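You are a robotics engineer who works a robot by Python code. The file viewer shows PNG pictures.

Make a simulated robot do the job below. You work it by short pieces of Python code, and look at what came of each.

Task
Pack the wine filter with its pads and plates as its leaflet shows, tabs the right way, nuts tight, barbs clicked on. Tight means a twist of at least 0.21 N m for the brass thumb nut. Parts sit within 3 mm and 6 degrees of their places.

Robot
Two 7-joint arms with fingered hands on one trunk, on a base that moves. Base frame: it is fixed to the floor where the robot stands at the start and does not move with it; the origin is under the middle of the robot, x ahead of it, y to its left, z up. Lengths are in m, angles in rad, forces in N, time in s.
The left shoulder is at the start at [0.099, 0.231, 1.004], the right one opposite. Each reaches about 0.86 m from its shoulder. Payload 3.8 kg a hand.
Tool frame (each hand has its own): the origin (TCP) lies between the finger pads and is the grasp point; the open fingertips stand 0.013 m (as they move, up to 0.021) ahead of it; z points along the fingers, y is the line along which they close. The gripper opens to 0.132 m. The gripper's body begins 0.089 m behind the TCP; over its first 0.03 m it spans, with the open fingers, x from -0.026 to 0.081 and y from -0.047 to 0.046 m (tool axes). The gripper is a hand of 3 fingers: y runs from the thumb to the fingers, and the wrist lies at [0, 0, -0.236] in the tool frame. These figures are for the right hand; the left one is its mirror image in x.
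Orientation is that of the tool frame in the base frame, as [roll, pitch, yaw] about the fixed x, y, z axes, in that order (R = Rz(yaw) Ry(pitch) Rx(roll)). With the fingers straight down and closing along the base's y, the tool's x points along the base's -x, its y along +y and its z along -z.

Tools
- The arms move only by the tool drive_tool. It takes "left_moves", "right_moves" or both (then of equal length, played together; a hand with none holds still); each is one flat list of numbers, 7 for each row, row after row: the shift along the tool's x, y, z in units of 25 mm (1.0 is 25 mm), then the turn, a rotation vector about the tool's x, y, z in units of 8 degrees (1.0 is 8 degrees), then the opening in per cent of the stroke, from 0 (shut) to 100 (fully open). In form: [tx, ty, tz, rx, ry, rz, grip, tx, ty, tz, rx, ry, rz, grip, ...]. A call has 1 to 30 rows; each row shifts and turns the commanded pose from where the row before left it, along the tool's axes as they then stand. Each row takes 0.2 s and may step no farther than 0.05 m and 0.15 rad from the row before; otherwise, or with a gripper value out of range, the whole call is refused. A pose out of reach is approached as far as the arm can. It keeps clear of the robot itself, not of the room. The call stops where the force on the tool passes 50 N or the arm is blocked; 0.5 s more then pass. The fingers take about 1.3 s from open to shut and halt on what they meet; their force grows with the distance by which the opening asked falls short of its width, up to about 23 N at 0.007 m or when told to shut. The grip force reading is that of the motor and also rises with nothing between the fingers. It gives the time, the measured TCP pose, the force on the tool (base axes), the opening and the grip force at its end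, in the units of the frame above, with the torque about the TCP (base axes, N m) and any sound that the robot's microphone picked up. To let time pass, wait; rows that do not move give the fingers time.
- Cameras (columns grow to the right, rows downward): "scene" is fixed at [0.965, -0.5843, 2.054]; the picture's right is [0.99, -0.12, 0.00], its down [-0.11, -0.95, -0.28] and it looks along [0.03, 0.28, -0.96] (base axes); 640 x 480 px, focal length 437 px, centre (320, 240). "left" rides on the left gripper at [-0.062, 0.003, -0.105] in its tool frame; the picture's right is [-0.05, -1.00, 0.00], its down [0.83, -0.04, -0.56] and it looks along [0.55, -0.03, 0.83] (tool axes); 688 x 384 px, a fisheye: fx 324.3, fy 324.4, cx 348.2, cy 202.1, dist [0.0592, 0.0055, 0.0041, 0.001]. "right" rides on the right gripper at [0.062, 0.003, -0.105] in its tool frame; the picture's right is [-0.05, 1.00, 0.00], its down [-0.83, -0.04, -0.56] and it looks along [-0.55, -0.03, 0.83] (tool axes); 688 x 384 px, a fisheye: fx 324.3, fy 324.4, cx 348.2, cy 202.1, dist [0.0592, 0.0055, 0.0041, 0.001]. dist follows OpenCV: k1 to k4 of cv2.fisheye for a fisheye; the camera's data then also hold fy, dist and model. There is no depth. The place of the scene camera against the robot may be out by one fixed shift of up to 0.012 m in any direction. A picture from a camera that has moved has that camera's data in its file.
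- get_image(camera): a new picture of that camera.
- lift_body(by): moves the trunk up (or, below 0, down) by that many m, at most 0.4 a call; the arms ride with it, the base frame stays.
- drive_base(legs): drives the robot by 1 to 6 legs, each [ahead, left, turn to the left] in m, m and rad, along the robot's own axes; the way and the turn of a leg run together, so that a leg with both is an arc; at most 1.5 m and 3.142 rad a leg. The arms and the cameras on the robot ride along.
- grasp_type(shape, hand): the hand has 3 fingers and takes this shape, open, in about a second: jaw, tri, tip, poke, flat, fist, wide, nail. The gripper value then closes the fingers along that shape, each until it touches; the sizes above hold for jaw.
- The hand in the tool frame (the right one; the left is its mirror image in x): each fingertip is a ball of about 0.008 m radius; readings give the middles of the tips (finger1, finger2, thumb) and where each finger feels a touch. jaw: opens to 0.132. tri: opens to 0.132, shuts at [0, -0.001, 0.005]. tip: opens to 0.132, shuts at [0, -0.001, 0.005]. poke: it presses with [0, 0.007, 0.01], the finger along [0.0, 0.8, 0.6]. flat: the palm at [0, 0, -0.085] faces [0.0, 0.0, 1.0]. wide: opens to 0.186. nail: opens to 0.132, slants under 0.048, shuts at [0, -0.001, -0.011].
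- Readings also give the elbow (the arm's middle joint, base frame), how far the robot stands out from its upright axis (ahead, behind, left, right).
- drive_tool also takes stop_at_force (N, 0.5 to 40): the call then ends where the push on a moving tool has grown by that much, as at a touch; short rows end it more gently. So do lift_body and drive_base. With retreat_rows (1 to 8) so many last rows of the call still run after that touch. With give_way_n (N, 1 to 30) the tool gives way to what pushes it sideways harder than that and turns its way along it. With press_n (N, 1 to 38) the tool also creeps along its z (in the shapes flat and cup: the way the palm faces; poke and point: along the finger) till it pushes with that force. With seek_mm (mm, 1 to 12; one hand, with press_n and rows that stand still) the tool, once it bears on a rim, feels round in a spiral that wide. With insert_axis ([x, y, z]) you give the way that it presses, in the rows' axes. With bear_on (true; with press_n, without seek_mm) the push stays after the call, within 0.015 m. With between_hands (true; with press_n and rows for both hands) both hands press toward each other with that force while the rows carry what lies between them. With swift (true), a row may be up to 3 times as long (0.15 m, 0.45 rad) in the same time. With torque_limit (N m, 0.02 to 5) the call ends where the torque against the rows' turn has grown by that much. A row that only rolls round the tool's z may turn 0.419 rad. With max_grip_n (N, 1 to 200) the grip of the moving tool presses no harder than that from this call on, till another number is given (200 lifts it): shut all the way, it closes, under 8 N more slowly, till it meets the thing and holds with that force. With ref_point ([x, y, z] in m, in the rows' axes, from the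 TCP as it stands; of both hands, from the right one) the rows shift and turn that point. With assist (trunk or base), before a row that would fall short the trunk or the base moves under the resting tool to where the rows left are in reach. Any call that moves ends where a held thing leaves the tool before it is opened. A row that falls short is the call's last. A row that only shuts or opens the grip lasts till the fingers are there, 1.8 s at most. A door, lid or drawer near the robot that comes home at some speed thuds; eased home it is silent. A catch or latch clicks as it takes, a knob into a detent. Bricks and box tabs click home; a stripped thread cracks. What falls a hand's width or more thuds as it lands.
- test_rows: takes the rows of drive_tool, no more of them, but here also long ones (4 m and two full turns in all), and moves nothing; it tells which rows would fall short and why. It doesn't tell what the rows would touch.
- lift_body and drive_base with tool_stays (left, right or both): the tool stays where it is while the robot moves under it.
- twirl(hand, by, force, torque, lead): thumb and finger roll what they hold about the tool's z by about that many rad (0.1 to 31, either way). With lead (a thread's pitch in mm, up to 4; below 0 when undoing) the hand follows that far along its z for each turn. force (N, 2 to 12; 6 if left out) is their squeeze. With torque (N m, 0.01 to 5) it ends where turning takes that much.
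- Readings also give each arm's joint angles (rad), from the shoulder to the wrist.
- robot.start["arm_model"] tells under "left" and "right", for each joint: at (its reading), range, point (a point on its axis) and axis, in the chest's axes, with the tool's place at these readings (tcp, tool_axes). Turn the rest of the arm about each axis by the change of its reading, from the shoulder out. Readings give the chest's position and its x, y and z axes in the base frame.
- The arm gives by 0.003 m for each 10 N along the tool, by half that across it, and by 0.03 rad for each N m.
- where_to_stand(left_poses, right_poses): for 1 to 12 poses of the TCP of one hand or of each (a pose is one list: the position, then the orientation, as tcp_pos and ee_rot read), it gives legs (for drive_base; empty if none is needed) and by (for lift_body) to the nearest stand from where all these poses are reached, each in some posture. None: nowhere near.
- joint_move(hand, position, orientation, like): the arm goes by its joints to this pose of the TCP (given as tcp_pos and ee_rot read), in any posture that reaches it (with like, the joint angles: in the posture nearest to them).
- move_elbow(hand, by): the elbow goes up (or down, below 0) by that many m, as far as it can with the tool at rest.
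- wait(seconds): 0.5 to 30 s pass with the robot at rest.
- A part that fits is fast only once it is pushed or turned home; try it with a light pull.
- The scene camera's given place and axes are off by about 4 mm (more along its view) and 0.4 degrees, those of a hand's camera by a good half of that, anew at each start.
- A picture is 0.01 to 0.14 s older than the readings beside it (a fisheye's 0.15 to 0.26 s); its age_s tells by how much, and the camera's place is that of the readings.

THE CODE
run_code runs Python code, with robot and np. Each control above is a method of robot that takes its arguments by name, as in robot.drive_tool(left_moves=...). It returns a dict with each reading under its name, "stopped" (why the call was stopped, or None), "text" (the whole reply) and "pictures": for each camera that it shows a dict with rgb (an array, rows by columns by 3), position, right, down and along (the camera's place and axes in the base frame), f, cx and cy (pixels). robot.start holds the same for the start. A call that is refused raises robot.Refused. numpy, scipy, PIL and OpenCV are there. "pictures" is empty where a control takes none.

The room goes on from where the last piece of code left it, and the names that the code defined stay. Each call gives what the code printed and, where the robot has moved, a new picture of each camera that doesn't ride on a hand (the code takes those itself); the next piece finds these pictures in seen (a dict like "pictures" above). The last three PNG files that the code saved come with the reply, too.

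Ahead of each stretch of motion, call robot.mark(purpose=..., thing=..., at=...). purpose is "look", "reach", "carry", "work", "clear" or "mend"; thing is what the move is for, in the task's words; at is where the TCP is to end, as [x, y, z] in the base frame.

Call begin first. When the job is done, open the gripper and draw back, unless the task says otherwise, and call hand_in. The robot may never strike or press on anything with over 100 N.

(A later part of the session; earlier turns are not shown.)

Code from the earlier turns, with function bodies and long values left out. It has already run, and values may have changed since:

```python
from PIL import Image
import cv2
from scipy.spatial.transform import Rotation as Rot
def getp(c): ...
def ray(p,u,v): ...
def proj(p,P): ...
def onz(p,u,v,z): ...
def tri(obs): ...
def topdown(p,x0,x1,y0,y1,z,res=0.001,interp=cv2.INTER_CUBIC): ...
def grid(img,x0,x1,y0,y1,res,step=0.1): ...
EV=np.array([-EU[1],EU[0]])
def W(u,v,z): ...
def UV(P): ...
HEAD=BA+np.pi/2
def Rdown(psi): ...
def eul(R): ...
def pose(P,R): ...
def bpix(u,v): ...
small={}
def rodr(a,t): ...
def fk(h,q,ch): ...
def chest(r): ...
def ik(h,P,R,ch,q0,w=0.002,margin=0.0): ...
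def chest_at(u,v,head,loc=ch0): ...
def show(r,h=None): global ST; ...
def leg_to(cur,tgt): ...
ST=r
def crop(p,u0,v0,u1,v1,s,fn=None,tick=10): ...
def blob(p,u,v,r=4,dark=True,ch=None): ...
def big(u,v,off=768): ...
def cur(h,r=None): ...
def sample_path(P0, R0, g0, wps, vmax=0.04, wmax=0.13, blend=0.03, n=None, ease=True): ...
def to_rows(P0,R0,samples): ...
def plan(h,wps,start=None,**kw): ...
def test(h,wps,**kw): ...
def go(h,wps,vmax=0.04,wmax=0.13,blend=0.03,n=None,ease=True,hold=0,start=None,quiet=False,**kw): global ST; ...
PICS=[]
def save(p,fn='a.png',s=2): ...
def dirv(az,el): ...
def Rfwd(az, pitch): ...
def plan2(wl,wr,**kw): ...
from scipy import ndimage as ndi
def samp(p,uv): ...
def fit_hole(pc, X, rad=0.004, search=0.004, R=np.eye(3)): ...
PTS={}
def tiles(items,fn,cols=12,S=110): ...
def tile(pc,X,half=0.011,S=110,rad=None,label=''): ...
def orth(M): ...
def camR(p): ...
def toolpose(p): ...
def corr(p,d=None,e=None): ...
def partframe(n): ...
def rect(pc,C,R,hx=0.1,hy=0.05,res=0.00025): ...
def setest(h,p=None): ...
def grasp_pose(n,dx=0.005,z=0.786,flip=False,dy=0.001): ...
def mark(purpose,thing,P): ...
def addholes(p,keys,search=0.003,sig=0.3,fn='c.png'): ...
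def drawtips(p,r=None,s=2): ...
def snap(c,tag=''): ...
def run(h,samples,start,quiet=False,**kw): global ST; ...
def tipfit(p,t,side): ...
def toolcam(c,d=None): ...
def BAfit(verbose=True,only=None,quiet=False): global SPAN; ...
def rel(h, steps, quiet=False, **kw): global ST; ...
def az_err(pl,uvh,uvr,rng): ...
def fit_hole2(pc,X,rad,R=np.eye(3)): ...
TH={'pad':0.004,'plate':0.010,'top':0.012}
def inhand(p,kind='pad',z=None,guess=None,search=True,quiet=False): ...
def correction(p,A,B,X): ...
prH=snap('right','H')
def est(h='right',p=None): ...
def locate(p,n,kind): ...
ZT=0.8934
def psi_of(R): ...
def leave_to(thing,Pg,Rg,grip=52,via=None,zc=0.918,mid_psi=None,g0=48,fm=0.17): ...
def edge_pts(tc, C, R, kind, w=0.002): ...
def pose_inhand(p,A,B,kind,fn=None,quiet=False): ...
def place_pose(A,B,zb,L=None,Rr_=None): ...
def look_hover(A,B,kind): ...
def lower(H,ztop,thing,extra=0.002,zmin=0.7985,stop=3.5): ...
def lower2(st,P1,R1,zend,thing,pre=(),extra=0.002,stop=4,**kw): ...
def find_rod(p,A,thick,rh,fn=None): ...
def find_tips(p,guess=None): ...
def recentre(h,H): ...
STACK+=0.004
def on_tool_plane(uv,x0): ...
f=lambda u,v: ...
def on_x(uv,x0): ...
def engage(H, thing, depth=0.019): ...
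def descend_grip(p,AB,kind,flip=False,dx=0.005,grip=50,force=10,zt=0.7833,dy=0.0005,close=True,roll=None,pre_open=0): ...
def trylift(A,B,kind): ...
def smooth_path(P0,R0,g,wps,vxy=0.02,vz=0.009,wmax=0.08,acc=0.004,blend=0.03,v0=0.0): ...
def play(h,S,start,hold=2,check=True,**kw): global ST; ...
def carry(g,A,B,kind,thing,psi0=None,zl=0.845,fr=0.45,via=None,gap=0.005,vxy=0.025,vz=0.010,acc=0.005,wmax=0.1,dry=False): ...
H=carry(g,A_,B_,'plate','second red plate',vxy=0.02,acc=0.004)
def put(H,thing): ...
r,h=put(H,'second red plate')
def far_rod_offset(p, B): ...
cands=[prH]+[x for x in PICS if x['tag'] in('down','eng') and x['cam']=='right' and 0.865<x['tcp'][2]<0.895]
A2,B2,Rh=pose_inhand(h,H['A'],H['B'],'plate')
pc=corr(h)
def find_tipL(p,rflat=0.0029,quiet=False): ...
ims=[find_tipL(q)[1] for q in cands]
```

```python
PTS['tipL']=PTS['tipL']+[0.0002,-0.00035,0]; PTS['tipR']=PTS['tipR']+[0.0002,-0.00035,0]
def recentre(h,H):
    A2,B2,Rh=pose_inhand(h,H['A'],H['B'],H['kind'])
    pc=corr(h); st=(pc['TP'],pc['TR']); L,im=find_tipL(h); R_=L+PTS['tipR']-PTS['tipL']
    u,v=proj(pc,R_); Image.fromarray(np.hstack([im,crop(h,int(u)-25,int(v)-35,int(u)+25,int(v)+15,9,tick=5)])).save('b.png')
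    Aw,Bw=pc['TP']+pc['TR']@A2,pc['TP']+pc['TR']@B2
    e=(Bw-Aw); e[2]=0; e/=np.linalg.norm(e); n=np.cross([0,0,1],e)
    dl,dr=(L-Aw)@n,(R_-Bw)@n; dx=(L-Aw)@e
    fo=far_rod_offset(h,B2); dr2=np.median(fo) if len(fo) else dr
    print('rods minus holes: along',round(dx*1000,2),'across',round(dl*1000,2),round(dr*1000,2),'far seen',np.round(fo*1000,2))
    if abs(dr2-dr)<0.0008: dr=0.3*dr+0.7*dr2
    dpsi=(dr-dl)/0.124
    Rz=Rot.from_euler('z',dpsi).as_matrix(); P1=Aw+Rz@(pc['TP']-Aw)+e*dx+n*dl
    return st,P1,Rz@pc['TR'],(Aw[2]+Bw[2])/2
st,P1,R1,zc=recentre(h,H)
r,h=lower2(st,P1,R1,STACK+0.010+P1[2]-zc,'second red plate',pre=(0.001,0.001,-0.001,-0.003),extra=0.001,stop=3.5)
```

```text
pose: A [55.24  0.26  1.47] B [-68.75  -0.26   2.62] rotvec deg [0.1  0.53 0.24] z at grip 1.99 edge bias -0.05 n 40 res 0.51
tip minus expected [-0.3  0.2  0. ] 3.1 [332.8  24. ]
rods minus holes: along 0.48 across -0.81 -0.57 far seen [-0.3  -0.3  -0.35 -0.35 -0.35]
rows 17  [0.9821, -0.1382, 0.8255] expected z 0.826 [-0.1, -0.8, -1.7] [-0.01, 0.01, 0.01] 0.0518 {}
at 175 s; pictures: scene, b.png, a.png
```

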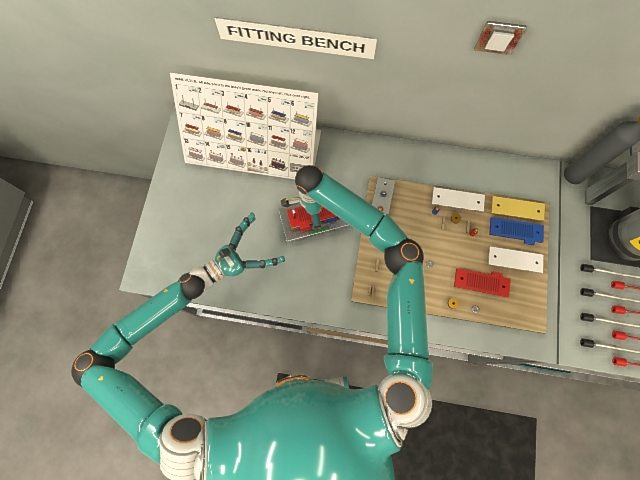

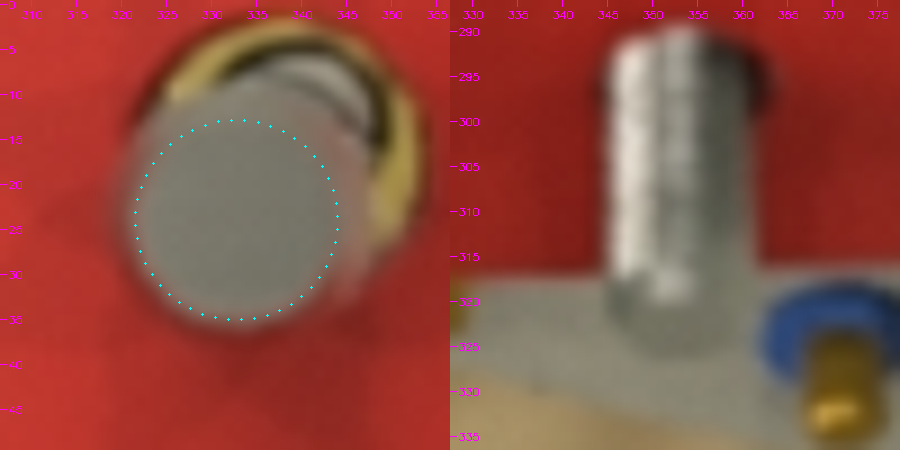

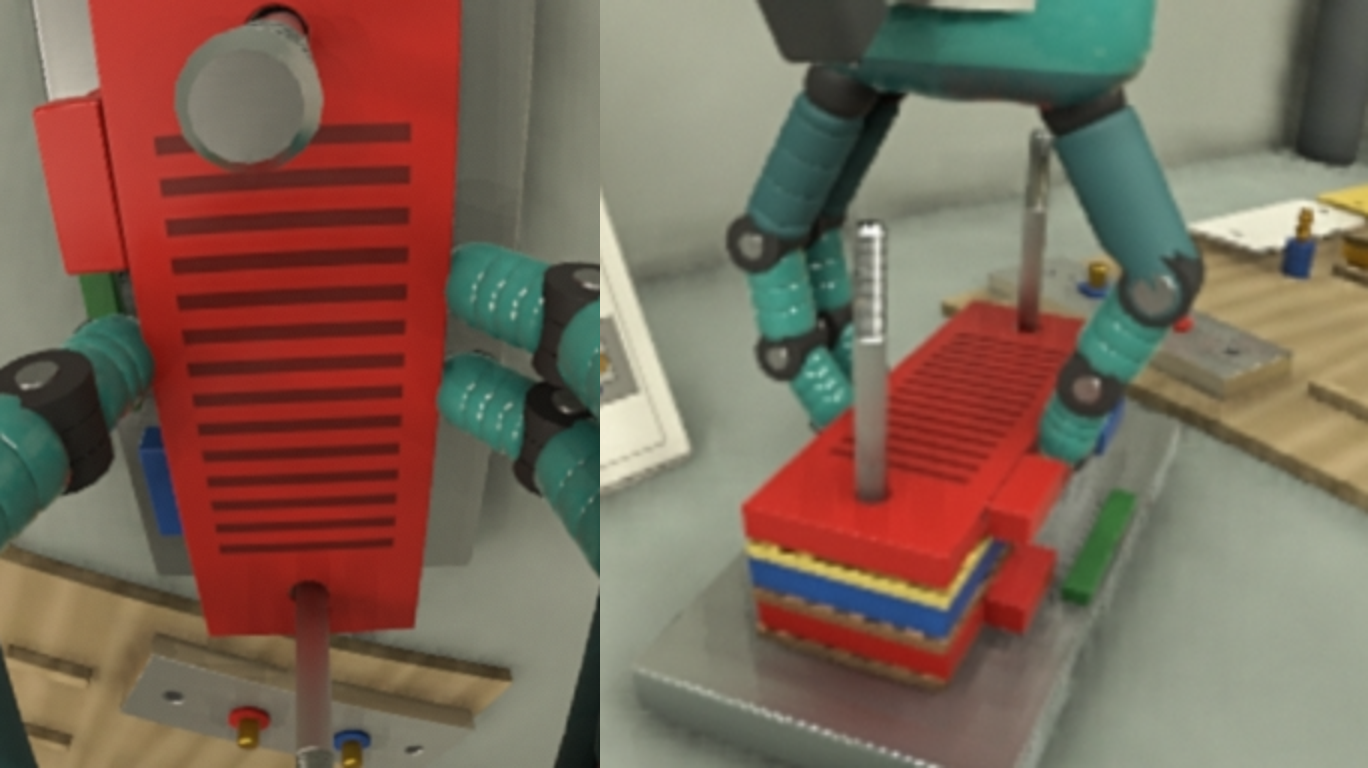

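```python
STACK+=0.010
rx,ry,rh=ST['robot x, y, heading']; Rz=Rot.from_euler('z',rh).as_matrix(); cp,cR=chest(ST); chl=(Rz.T@(cp-[rx,ry,0]),Rz.T@cR)
tg={}
for n in ('yel1','blue1','white1','white2','top'): tg[n]=grasp_pose(n,z=0.783)
tg['red3']=grasp_pose('red3',z=0.783,flip=True)
tg['yel1hi']=grasp_pose('yel1',z=0.85)
tg['hover']=(np.array([0.983,-0.137,0.93]),Rdown(np.radians(8.4)))
tg['rodL']=(np.array([0.9286,-0.146,0.92]),Rdown(np.radians(60)))
for n in small: tg[n]=(small[n]+[-0.0105,-0.0055,0.005],Rdown(np.radians(30)))
q0=np.array(ST['right_joint angles'])
for (u,v,dh) in [(0.77,-0.305,35),(0.75,-0.30,30)]:
    ch=chest_at(u,v,HEAD+np.radians(dh),chl); print(u,v,dh)
    for n,(P,R) in tg.items():
        q,e=ik('right',P,R,ch,np.array([1.6,1.3,-1.1,1.3,1.5,-1.5,0 if n!='red3' else -2]))
        pts=fk('right',q,ch)[2]; print(n,np.round(q,2),round(e,4),UV(pts[3]),pts[3][2].round(3))
    q,e=ik('left',*cur('left'),ch,np.array(ST['left_joint angles'])); print('left',np.round(q,2),e)
```

```text
0.77 -0.305 35
yel1 [ 1.18  1.74 -1.19  0.87  2.05 -1.28  0.03] 0.0 [1.118  0.1556] 1.091
blue1 [ 1.35  2.   -1.54  1.34  2.13 -1.06  0.16] 0.0 [1.1521 0.107 ] 1.15
white1 [ 1.39  1.6  -1.11  1.2   1.76 -1.35  0.56] 0.0 [1.0808 0.1822] 1.078
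white2 [ 1.49  2.27 -1.73  1.78  1.99 -0.93  0.31] 0.0 [1.1833 0.0365] 1.188
top [ 1.61  1.22 -1.1   1.3   1.53 -1.5  -0.44] 0.0 [0.965  0.2231] 1.041
red3 [ 1.53  2.39 -1.7   2.25  1.71 -0.9  -2.35] 0.0 [ 1.1922 -0.0005] 1.201
yel1hi [ 1.34  1.81 -1.2   0.88  1.99 -1.43  0.04] 0.0 [1.1211 0.1483] 1.117
hover [ 2.05  0.74 -1.12  0.94  1.52 -1.79  0.83] 0.0 [0.7855 0.199 ] 1.104
rodL [ 2.1   0.58 -1.15  0.76  1.51 -1.75 -0.07] 0.0001 [0.7368 0.1728] 1.104
nut1 [ 1.36  1.82 -1.23  1.59  1.81 -1.2  -0.08] 0.0 [1.1214 0.1476] 1.119
nut2 [ 0.33  2.57 -0.77  2.51  1.88 -0.31  0.24] 0.0167 [1.0453 0.0688] 1.296
w1 [ 1.42  1.95 -1.28  2.26  1.61 -1.11  0.5 ] 0.0 [1.1414 0.1197] 1.148
w2 [ 0.59  2.57 -1.22  2.51  1.87 -0.29 -0.04] 0.008 [1.086  0.0313] 1.298
bb [ 1.4   1.65 -1.12  1.54  1.71 -1.31  0.05] 0.0 [1.0898 0.1757] 1.089
br [ 1.4   2.   -1.41  1.74  1.87 -1.06 -0.16] 0.0 [1.1492 0.1091] 1.153
left [ 1.57  1.02 -1.28  1.4   0.08  0.67  2.79] 3.632852169598395e-05
0.75 -0.3 30
yel1 [ 1.26  1.61 -1.07  0.78  1.87 -1.38  0.02] 0.0 [1.1123 0.1513] 1.068
blue1 [ 1.31  1.91 -1.39  1.29  2.05 -1.13  0.17] 0.0 [1.1549 0.0993] 1.133
white1 [ 1.45  1.49 -1.08  1.14  1.68 -1.41  0.53] 0.0 [1.0746 0.1763] 1.063
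white2 [ 1.45  2.18 -1.63  1.74  1.98 -0.97  0.3 ] 0.0 [1.1835 0.0307] 1.179
top [ 1.66  1.12 -1.12  1.26  1.51 -1.52 -0.48] 0.0 [0.9594 0.2148] 1.037
red3 [ 1.51  2.31 -1.63  2.22  1.72 -0.93 -2.36] 0.0 [ 1.1923 -0.0066] 1.194
yel1hi [ 1.4   1.67 -1.08  0.79  1.82 -1.52  0.02] 0.0 [1.1141 0.1473] 1.095
hover [ 2.08  0.65 -1.13  0.9   1.52 -1.78  0.8 ] 0.0 [0.7817 0.1899] 1.105
rodL [ 2.12  0.49 -1.15  0.72  1.51 -1.75 -0.11] 0.0001 [0.7326 0.1632] 1.105
nut1 [ 1.38  1.71 -1.15  1.54  1.75 -1.27 -0.1 ] 0.0 [1.1222 0.1403] 1.099
nut2 [ 0.3   2.57 -0.67  2.51  1.82 -0.33  0.29] 0.0081 [1.0509 0.0538] 1.295
w1 [ 1.42  1.87 -1.22  2.23  1.6  -1.17  0.47] 0.0 [1.1452 0.1103] 1.132
w2 [ 0.84  2.49 -1.27  2.51  1.68 -0.5   0.09] 0.0014 [ 1.131  -0.0065] 1.276
bb [ 1.44  1.55 -1.09  1.49  1.65 -1.37  0.03] 0.0 [1.0873 0.1684] 1.073
br [ 1.38  1.91 -1.3   1.69  1.83 -1.13 -0.16] 0.0 [1.1519 0.1015] 1.136
left [ 1.46  1.16 -1.22  1.58  0.13  0.57  2.73] 2.55965194782665e-05
at 175 s; pictures: none, as the robot has not moved
```

```python
B_st=[*W(0.77,-0.305,0)[:2],HEAD+np.radians(35)]
def ride(P,R,frm,to):
    Rz=Rot.from_euler('z',to[2]-frm[2]).as_matrix(); return Rz@(P-np.r_[frm[:2],0])+np.r_[to[:2],0],Rz@R
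Pg,Rg=grasp_pose('yel1',z=0.87); Pg=Pg-np.r_[EV,0]*0.03
Pa,Ra=ride(Pg,Rg,B_st,ST['robot x, y, heading']); print(Pa,UV(Pa),np.degrees(psi_of(Ra)))
def leave_to(thing,Pg,Rg,grip=52,via=None,zc=0.915,mid_psi=None,g0=48,fm=0.15,pics=True):
    P0,R0=est()
    psi0=psi_of(R0); psi1=psi_of(Rg) if mid_psi is None else mid_psi
    d=Pg-P0; d[2]=0; L=np.linalg.norm(d); f=min(fm/L,0.6)
    M=P0+d*f; M[2]=zc
    wps=[(np.r_[P0[:2],zc+0.006],R0,52),(M,Rdown(psi0+(psi1-psi0)*f),52)]+(via or [])+[(Pg,Rg,grip)]
    S=smooth_path(P0,R0,g0,wps,vxy=0.042,vz=0.035,wmax=0.135,acc=0.014,blend=0.025)
    sub=S[::int(np.ceil(len(S)/29))]+[S[-1]]
    t=robot.test_rows(right_moves=to_rows(P0,R0,sub[:30]))['text']
    if not t.startswith('every row'): print(t); return None
    mark('clear','placed part',[P0[0],P0[1],zc])
    rel('right',[(0,0,0,g0)],quiet=True)
    mark('reach',thing,Pg)
    r=play('right',S,(P0,R0),check=False,hold=2 if pics else 0)
    if not pics: return r
    p=snap('right','pre'); q=snap('left','L')
    save(p,'a.png'); crop(q,220,30,460,290,4,'b.png',tick=0)
    return p
r=leave_to('second yellow pad',Pa,Ra,grip=50,pics=False)
if r is not None and not r['stopped']:
    mark('reach','second yellow pad',Pg)
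    r=robot.drive_base(legs=[leg_to(ST['robot x, y, heading'],B_st)],tool_stays='left'); show(r); print(r['robot x, y, heading'],B_st)
    r=robot.wait(seconds=0.5); ST=r
    p=snap('right','pre'); q=snap('left','L'); save(p,'a.png'); crop(q,220,30,460,290,4,'b.png',tick=0)
```

```text
[ 1.5794 -0.3495  0.87  ] [1.1491 0.2773] -31.217272707953388
22 rows None [1.58, -0.3452, 0.8697] 0.0668 0.0 None [1.103, 1.937, -1.009, 1.063, 2.054, -1.4, 0.099]
stopped=None; clock=184.4; left_tcp_pos=[0.8434, -0.2227, 0.8888]; left_ee_rot=[3.086, 1.484, -2.695]; left_contact_force=[-0.3, 0.5, 1.1]; left_moment=[0.03, -0.03, -0.03]; left_finger_gap=0.1319; left_grasp_force=0.1; left_joint angles=[1.607, 1.031, -1.349, 1.395, 0.155, 0.677, 2.744]; right_tcp_pos=[1.6071, -0.2108, 0.8701]; right_ee_rot=[3.141, -0.002, 2.857]; right_contact_force=[0.0, 0.4, -0.2]; right_moment=[0.04, 0.0, -0.01]; right_finger_gap=0.0668; right_grasp_force=0.1; right_joint angles=[1.105, 1.937, -1.007, 1.063, 2.049, -1.401, 0.101]
[1.0619, -0.8066, 1.897] [np.float64(1.0533367139808805), np.float64(-0.803363978234229), np.float64(1.8999093078697709)]
at 185 s; pictures: scene, a.png, b.png
```

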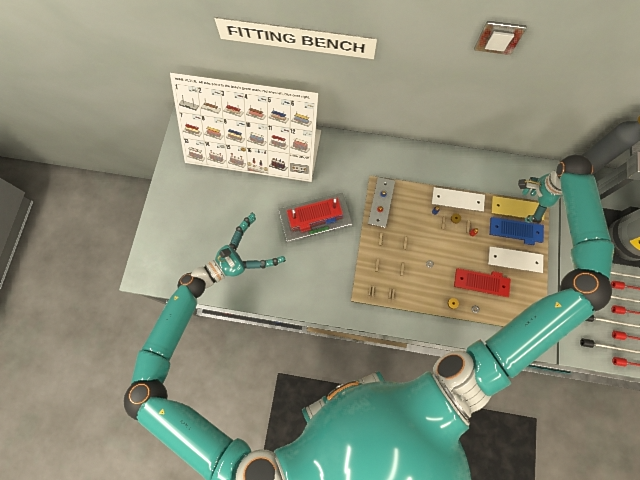

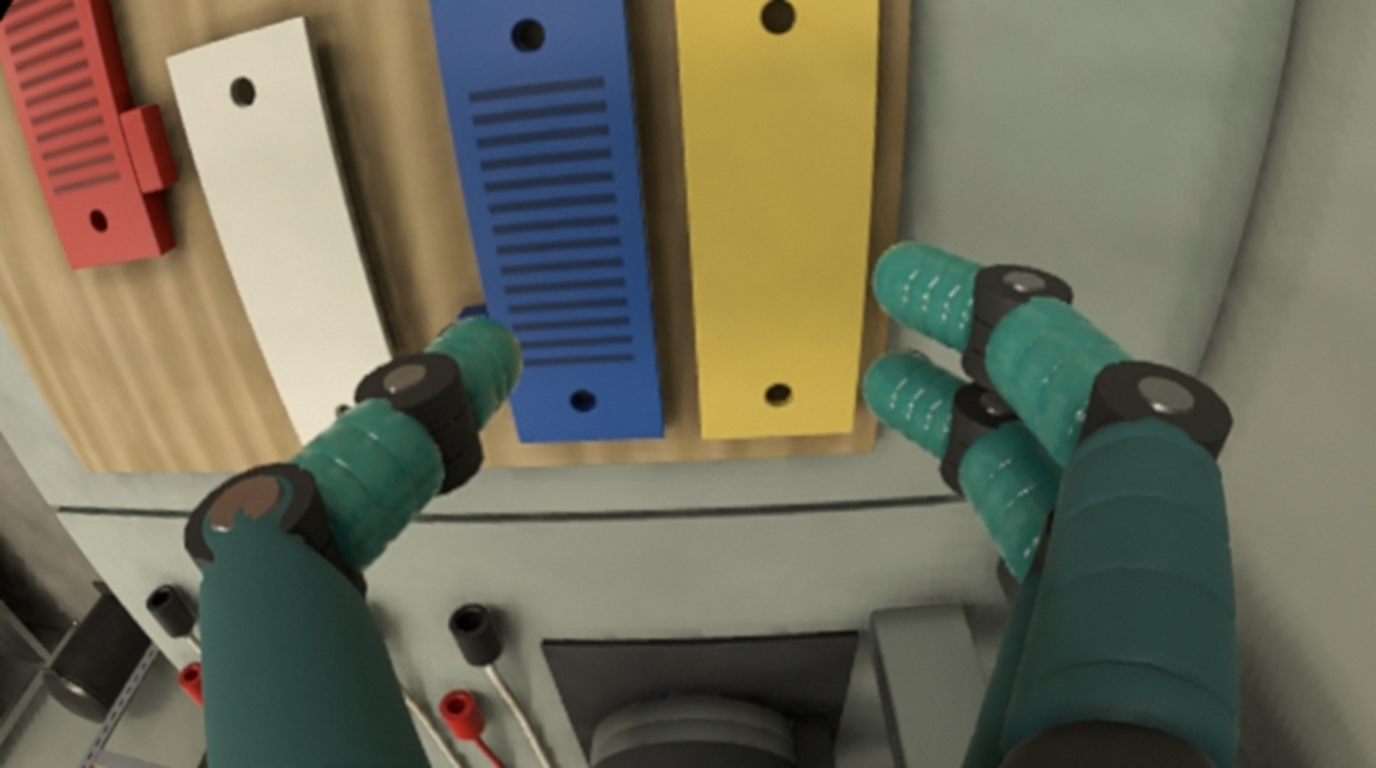

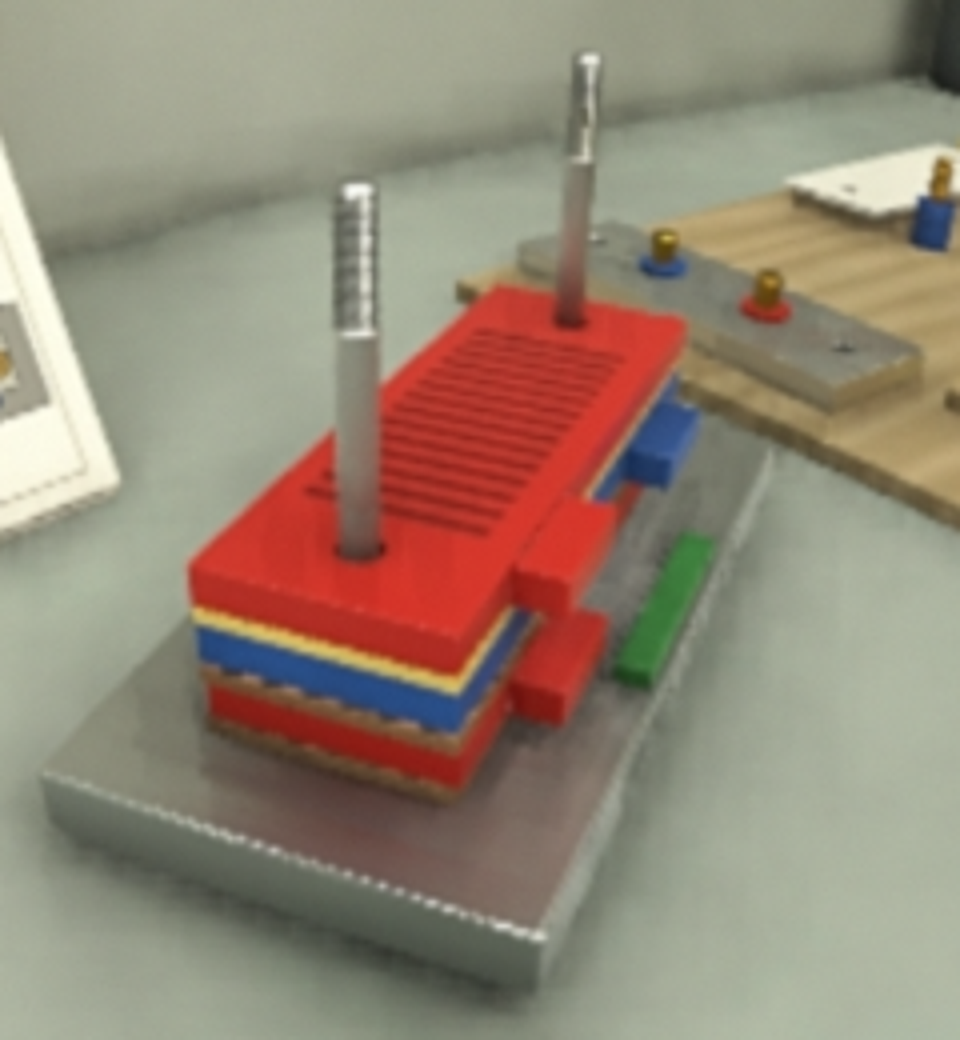

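```python
AB=locate(p,'yel1','pad'); ABb=locate(p,'blue1','plate')
for i in (0,1): PTS[f'yel1_{i}']=AB[i]; PTS[f'blue1_{i}']=ABb[i]
C,Rp_=partframe('yel1'); Cb,Rb=partframe('blue1'); print('centres apart',Rp_.T@(Cb-C), np.degrees(np.arctan2(Rb[1,0],Rb[0,0])-np.arctan2(Rp_[1,0],Rp_[0,0])))
gapw=-(Rp_.T@(Cb-C))[1]-0.056; print('gap',gapw)
Rg=Rdown(np.arctan2(Rp_[1,0],Rp_[0,0]))
yth=-(0.0665/2+0.009)
b=gapw-0.0058
Pg=C+Rg[:,0]*0.005+Rg[:,1]*(-0.028-gapw+b-yth); Pg[2]=0.801
mark('reach','second yellow pad',Pg)
st=est(p=p); S=smooth_path(*st,50,[(Pg+[0,0,0.015],Rg,50),(Pg,Rg,50)],vxy=0.03,vz=0.02,acc=0.008)
play('right',S,st)
p=snap('right','pre'); Image.fromarray(drawtips(p)).save('a.png'); print(ST['right_fingertips'])
a,b_,_=inhand(p,'pad',guess=[(0.057,-0.0085),(-0.067,-0.0085)],z=0.019); A_,B_,Rh=pose_inhand(p,a,b_,'pad')
```

```text
yel1 0 (array([-0.3, -1. ,  0. ]), np.float64(4.75), np.float64(0.07), 38)
yel1 1 (array([-0.3, -1. ,  0. ]), np.float64(4.78), np.float64(0.12), 48)
span 0.12395568265280778
blue1 0 (array([-0.7, -1. ,  0. ]), np.float64(4.84), np.float64(0.05), 48)
blue1 1 (array([-0.7, -0.8,  0. ]), np.float64(4.65), np.float64(0.1), 48)
span 0.12385116616934642
centres apart [ 0.     -0.07   -0.0019] -0.13163534584989678
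gap 0.013955589272654619
8 rows None [1.6177, -0.1769, 0.8018] 0.0668 0.1 [0.12, 0.04, 0.21] [1.126, 1.698, -0.99, 0.791, 1.939, -1.389, 0.016]
[[0.012, 0.041, 0.006], [-0.0118, 0.0408, 0.0062], [-0.0001, -0.0421, 0.0038]]
holes in tool [58.49 -9.03 20.04] [-65.51  -9.34  20.04] radii [4.97, 4.88] med [0.03, 0.09] [35, 48]
pose: A [58.46 -9.06 20.73] B [-65.54  -9.27  20.07] rotvec deg [ 0.07 -0.3   0.1 ] z at grip 20.42 edge bias -0.07 n 55 res 0.41
at 187 s; pictures: scene, a.png
```

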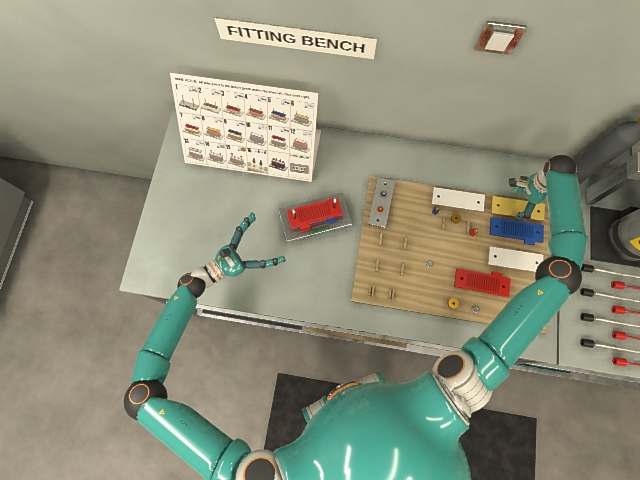

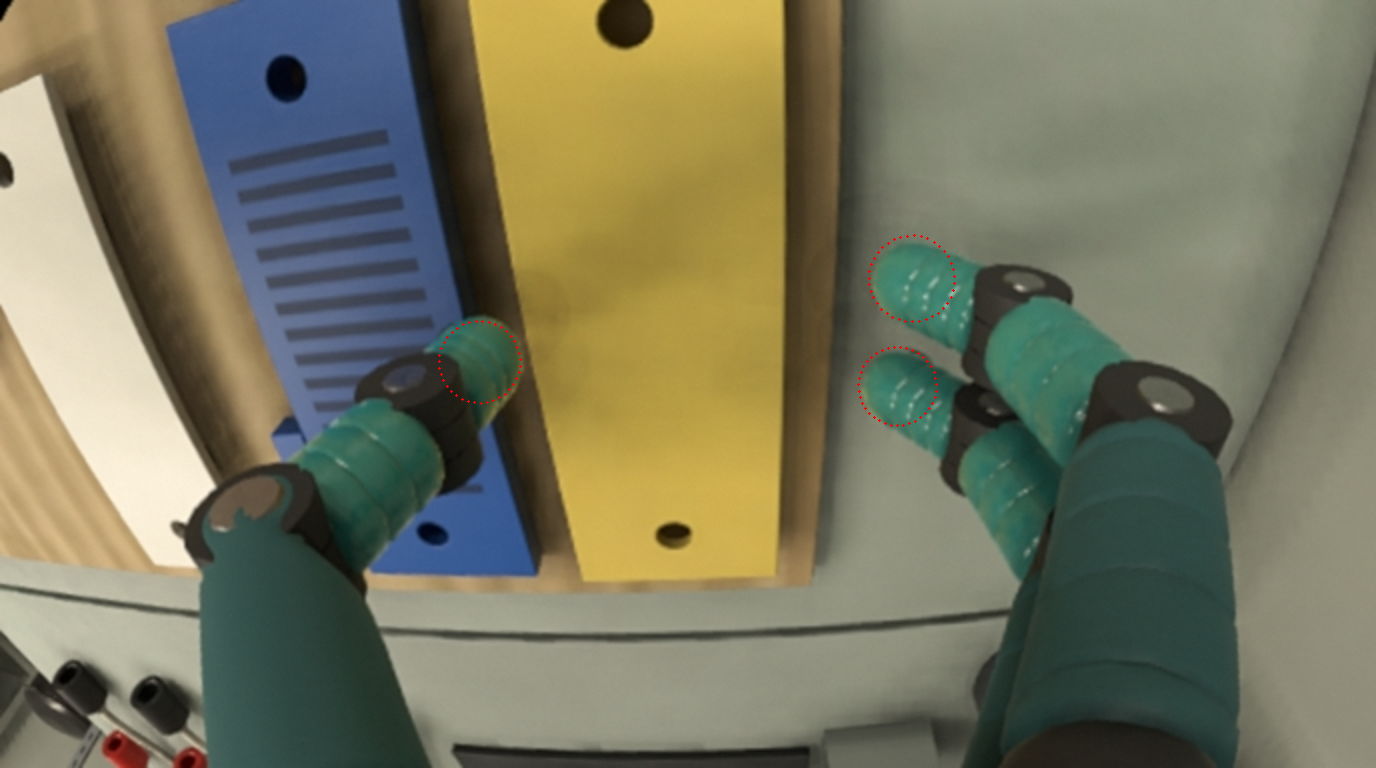

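```python
steps=[(-0.0015,-0.0008,0.004,50),(0,0,0.004,50),(0,0,0.0023,50),(0,0.002,0,50),(0,0.003,0,50),(0,0.003,0,50),(0,0.0025,0,50),(0,0,0,50),(0,0,0,50)]
r=rel('right',steps,stop_at_force=3,quiet=True); print(r['stopped'],r['right_tcp_pos'],r.get('right_touch'),r['right_contact_force'])
p=snap('right','pre'); Image.fromarray(drawtips(p)).save('a.png')
a,b_,_=inhand(p,'pad',guess=[(0.060,-0.0095),(-0.064,-0.0095)],z=0.010); A_,B_,Rh=pose_inhand(p,a,b_,'pad')
pc=corr(p); print(Rp_.T@(pc['TP']+pc['TR']@A_-Cb),Rp_.T@(pc['TP']+pc['TR']@B_-Cb))
```

```text
None [1.6223, -0.1702, 0.7916] None [-0.2, -0.5, 0.1]
holes in tool [59.09 -7.25  8.88] [-64.9   -8.56   8.88] radii [4.98, 4.96] med [0.02, 0.13] [32, 48]
pose: A [59.06 -7.25  9.78] B [-64.93  -8.46   8.97] rotvec deg [ 0.32 -0.37  0.56] z at grip 9.39 edge bias -0.04 n 55 res 0.42
[-0.0616  0.0804  0.0019] [0.0624 0.0794 0.0023]
at 189 s; pictures: scene, a.png
```

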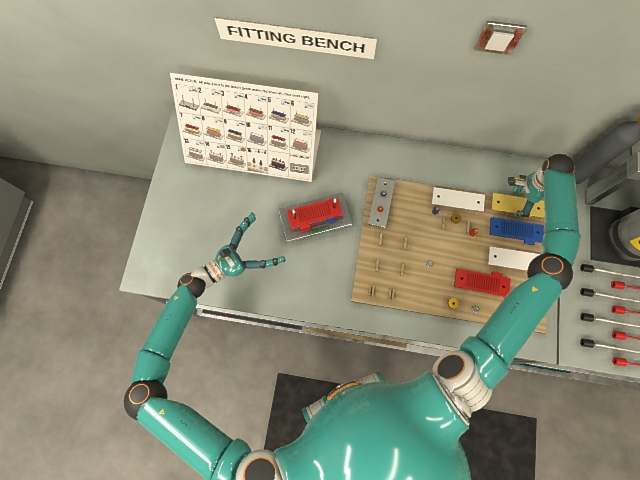

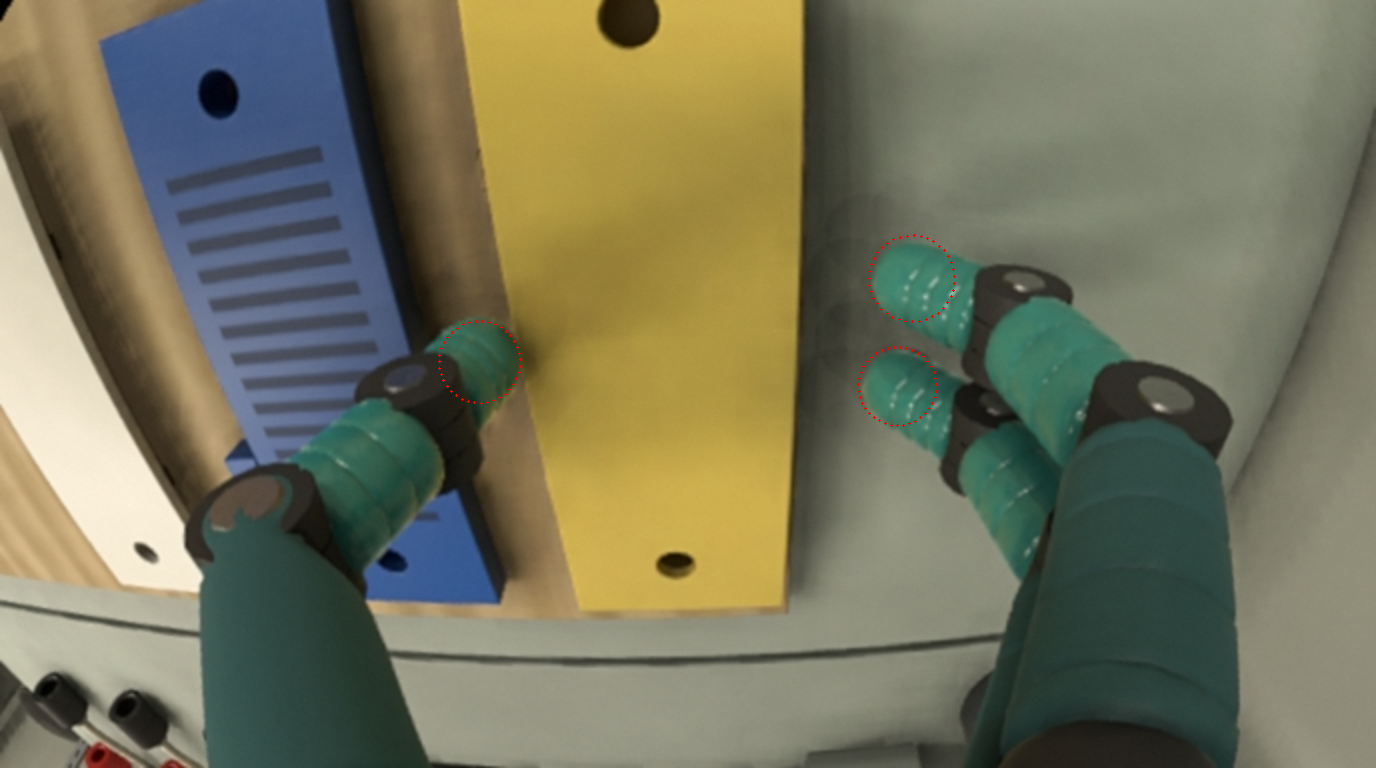

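```python
steps=[(0.001,-0.003,0.001,50),(0.0015,-0.0013,0.0025,50),(0,0,0.0025,50),(0,0,0.0012,50)]
r=rel('right',steps,stop_at_force=2.5,quiet=True); print(r['stopped'],r['right_tcp_pos'],r.get('right_touch'),r['right_contact_force'])
r=rel('right',[(0,-0.003,0,45.5),(0,0,0,0)],max_grip_n=8.5,quiet=True)
for k in range(3):
    if r['right_grasp_force']<6: r=rel('right',[(0,0,0,0)]*2,quiet=True)
print('grip:',r['right_tcp_pos'],r['right_finger_gap'],r['right_grasp_force'],r.get('right_touch'),r['right_contact_force'],r['right_fingertips'])
g=snap('right','grip'); save(g,'a.png')
a,b_,_=inhand(g,'pad',guess=[(0.0565,0),(-0.0675,0)],z=0.0025); A_,B_,Rh=pose_inhand(g,a,b_,'pad')
```

```text
None [1.6186, -0.173, 0.7848] None [-0.1, -0.3, 0.1]
grip: [1.6169, -0.176, 0.7833] 0.0512 8.7 [[0.0121, 0.0294, 0.0046], [-0.0114, 0.0281, 0.0057], [0.0005, -0.0276, 0.0036]] [0.1, 0.0, 0.1] [[0.0117, 0.0347, 0.0049], [-0.0124, 0.0336, 0.0046], [0.0003, -0.0335, 0.0034]]
holes in tool [55.98  0.53  1.83] [-68.02  -0.77   1.83] radii [4.95, 4.89] med [0.06, 0.12] [43, 48]
pose: A [55.95  0.58  2.28] B [-68.04  -0.65   1.9 ] rotvec deg [ 0.27 -0.17  0.57] z at grip 2.11 edge bias -0.04 n 55 res 0.46
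at 191 s; pictures: scene, a.png
```

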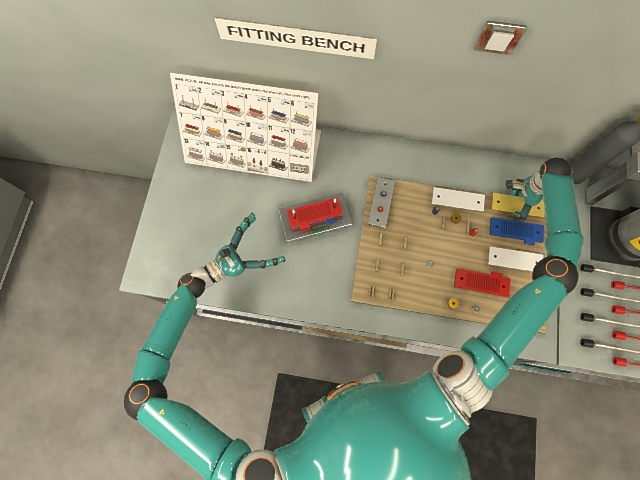

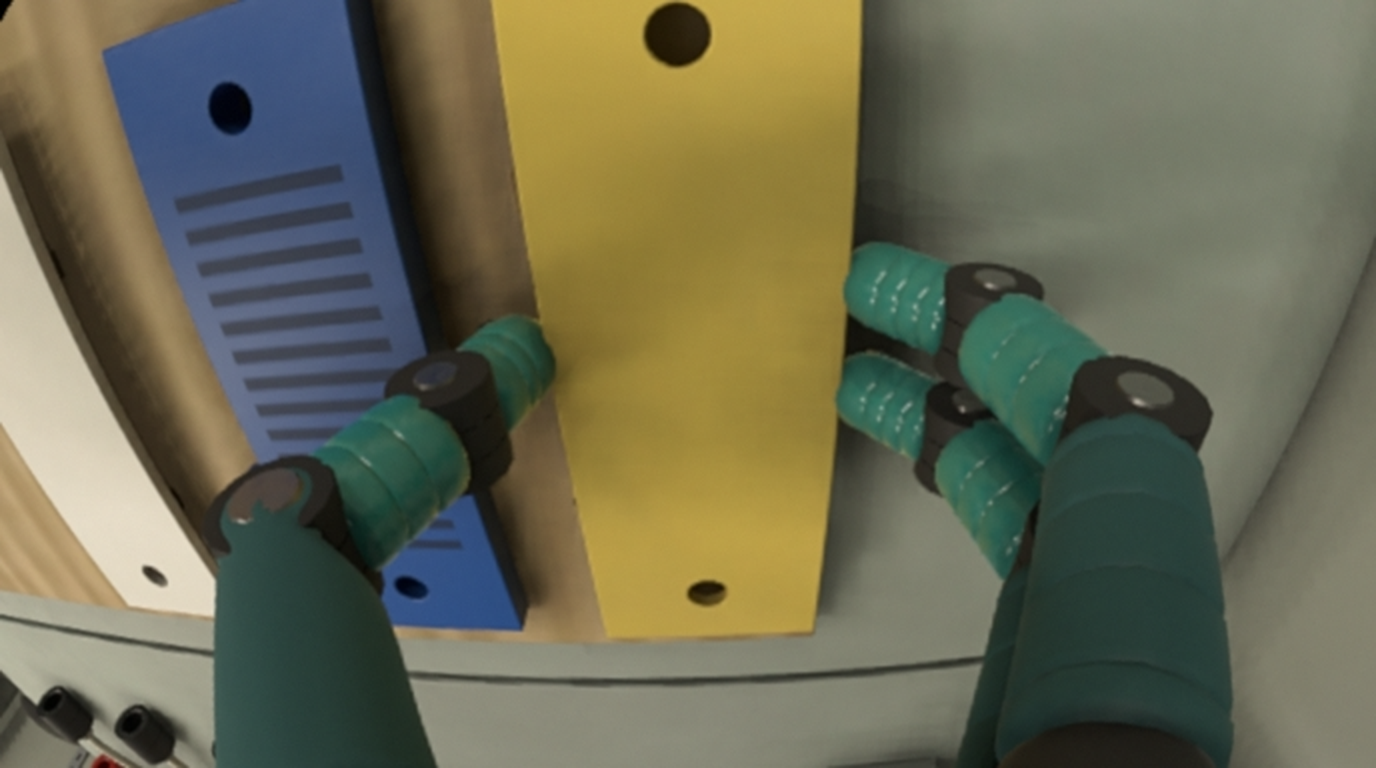

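```python
H=carry(g,A_,B_,'pad','second yellow pad',zl=0.835,vxy=0.038,vz=0.014,acc=0.007)
```

```text
28 rows None [0.9849, -0.1381, 0.9026] 0.0511 8.9 [0.01, 0.29, -0.31] [1.948, 0.714, -0.995, 0.967, 1.401, -1.799, 0.826]
pose: A [55.97  0.67  2.7 ] B [-68.02  -0.53   2.38] rotvec deg [-0.21 -0.15  0.55] z at grip 2.55 edge bias -0.03 n 51 res 0.42
rod seen minus expected [-0.3  0.5  0. ] score 34.9 gap under part 2.6
correction mm [-0.75  1.3   0.02] mrad [-1.5  3.1 -2.2]
at 197 s; pictures: scene, a.png
```

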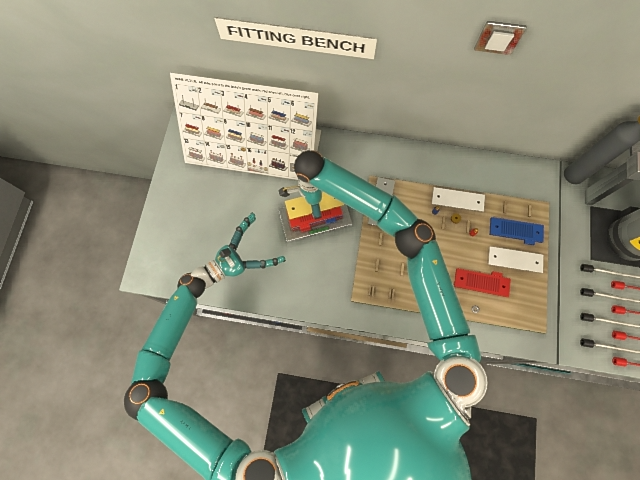

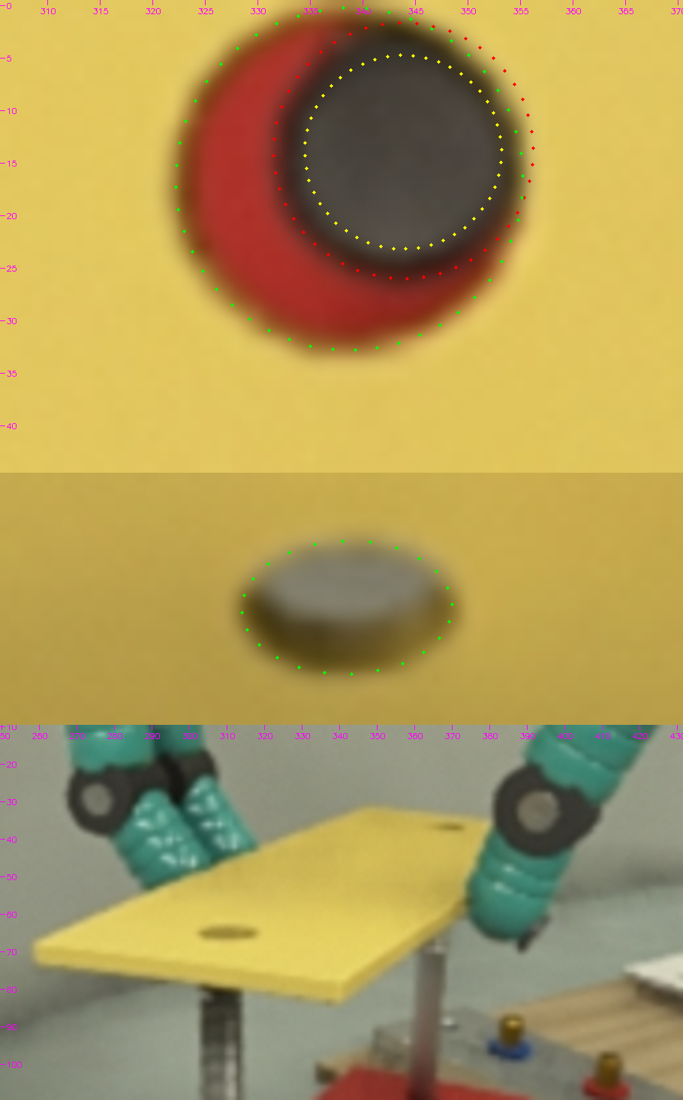

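```python
r,h=put(H,'second yellow pad')
```

```text
engage [-0.76  1.29  0.  ]  [0.983, -0.1365, 0.8813] aim 0.8809 [0.6, -1.3, 0.5]
pose: A [55.74  0.72  3.03] B [-68.25  -0.6    2.12] rotvec deg [ 0.06 -0.42  0.61] z at grip 2.62 edge bias -0.03 n 55 res 0.44
tip minus expected [-0.1 -0.3  0. ] 2.9 [334.2  20.9]
rods minus holes: along 0.31 across -0.9 -0.99 far seen [-0.75 -0.85 -1.25 -0.85 -0.9 ]
rows 15  [0.9831, -0.137, 0.8305] expected z 0.8306 [0.0, 0.2, 0.0] [-0.01, 0.02, 0.01] 0.0509 {}
at 202 s; pictures: scene, c.png, b.png, a.png
```

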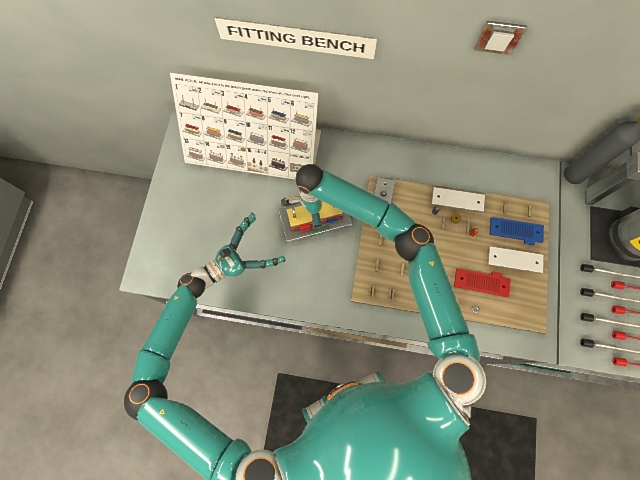

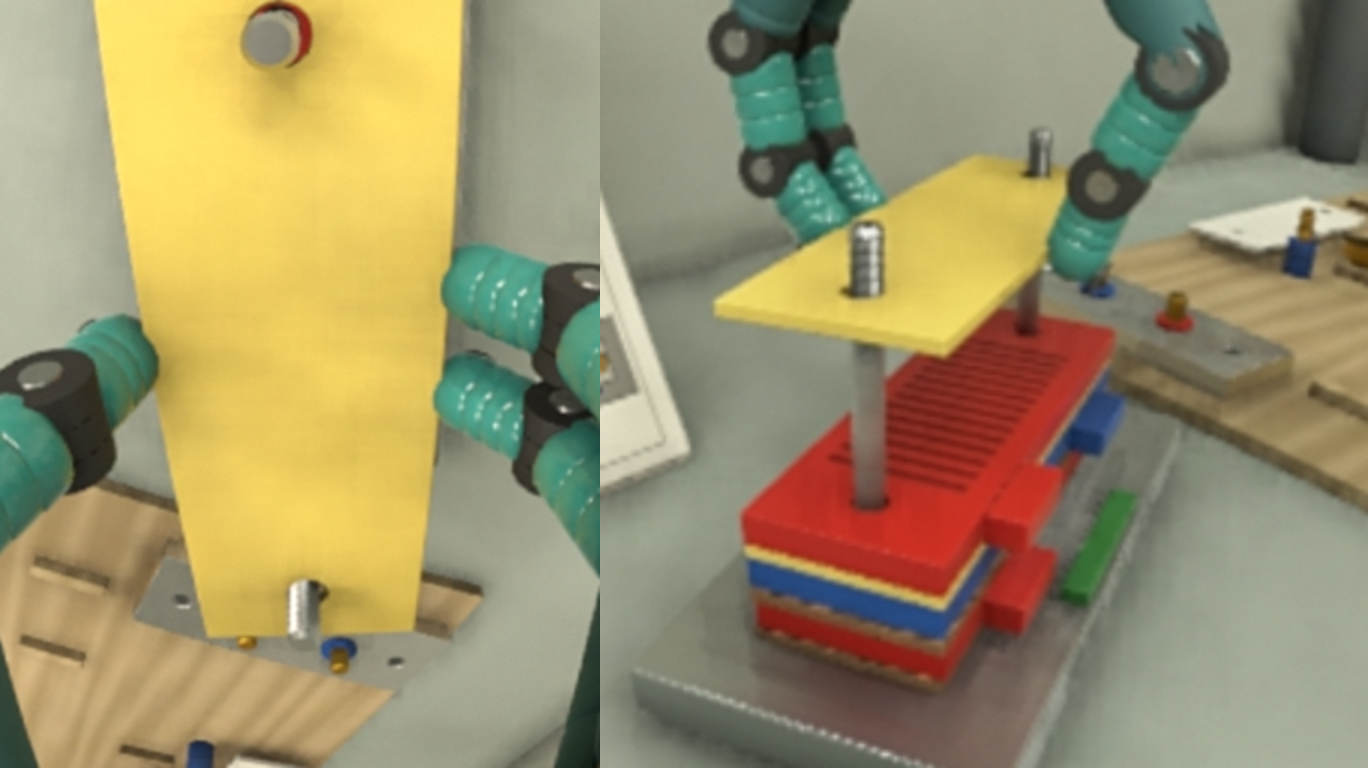

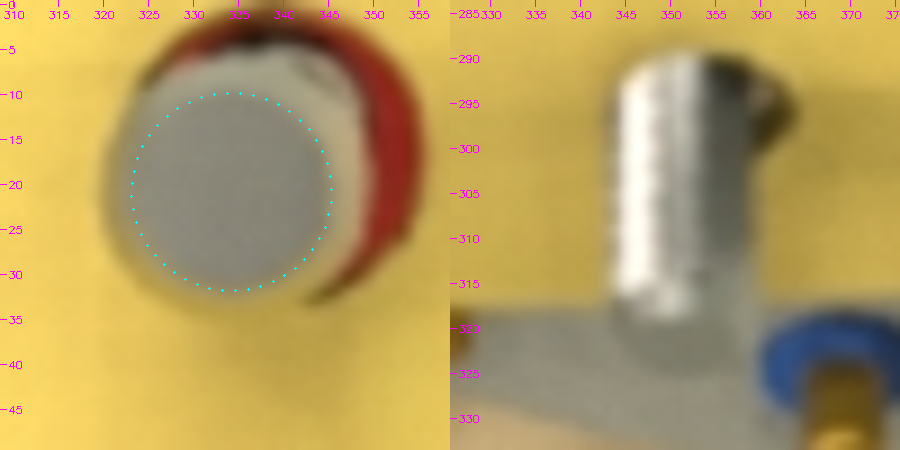

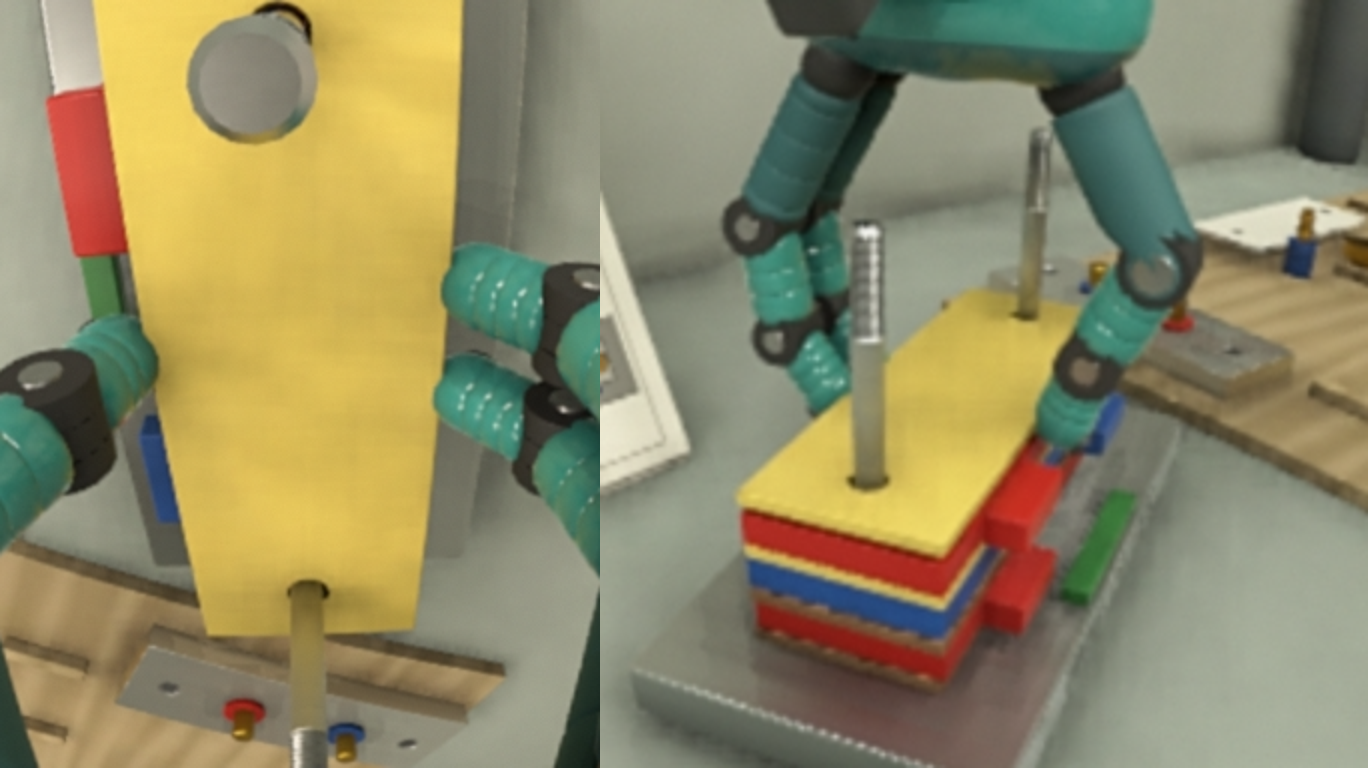

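```python
STACK+=0.004-0.0015
Pg,Rg=grasp_pose('blue1',z=0.815)
p=leave_to('second blue plate',Pg,Rg,grip=50,via=[(Pg+[-0.05,0.005,0.04],Rg,50)])
AB=locate(p,'blue1','plate')
```

```text
24 rows None [1.5959, -0.2545, 0.8117] 0.067 0.1 [0.29, -0.21, -0.04] [1.052, 2.056, -1.223, 1.349, 2.194, -1.108, 0.14]
blue1 0 (array([ 0.5, -0.1,  0. ]), np.float64(4.86), np.float64(0.06), 40)
blue1 1 (array([0.2, 0.6, 0. ]), np.float64(4.66), np.float64(0.08), 48)
span 0.12343411664410037
at 208 s; pictures: scene, a.png, b.png
```

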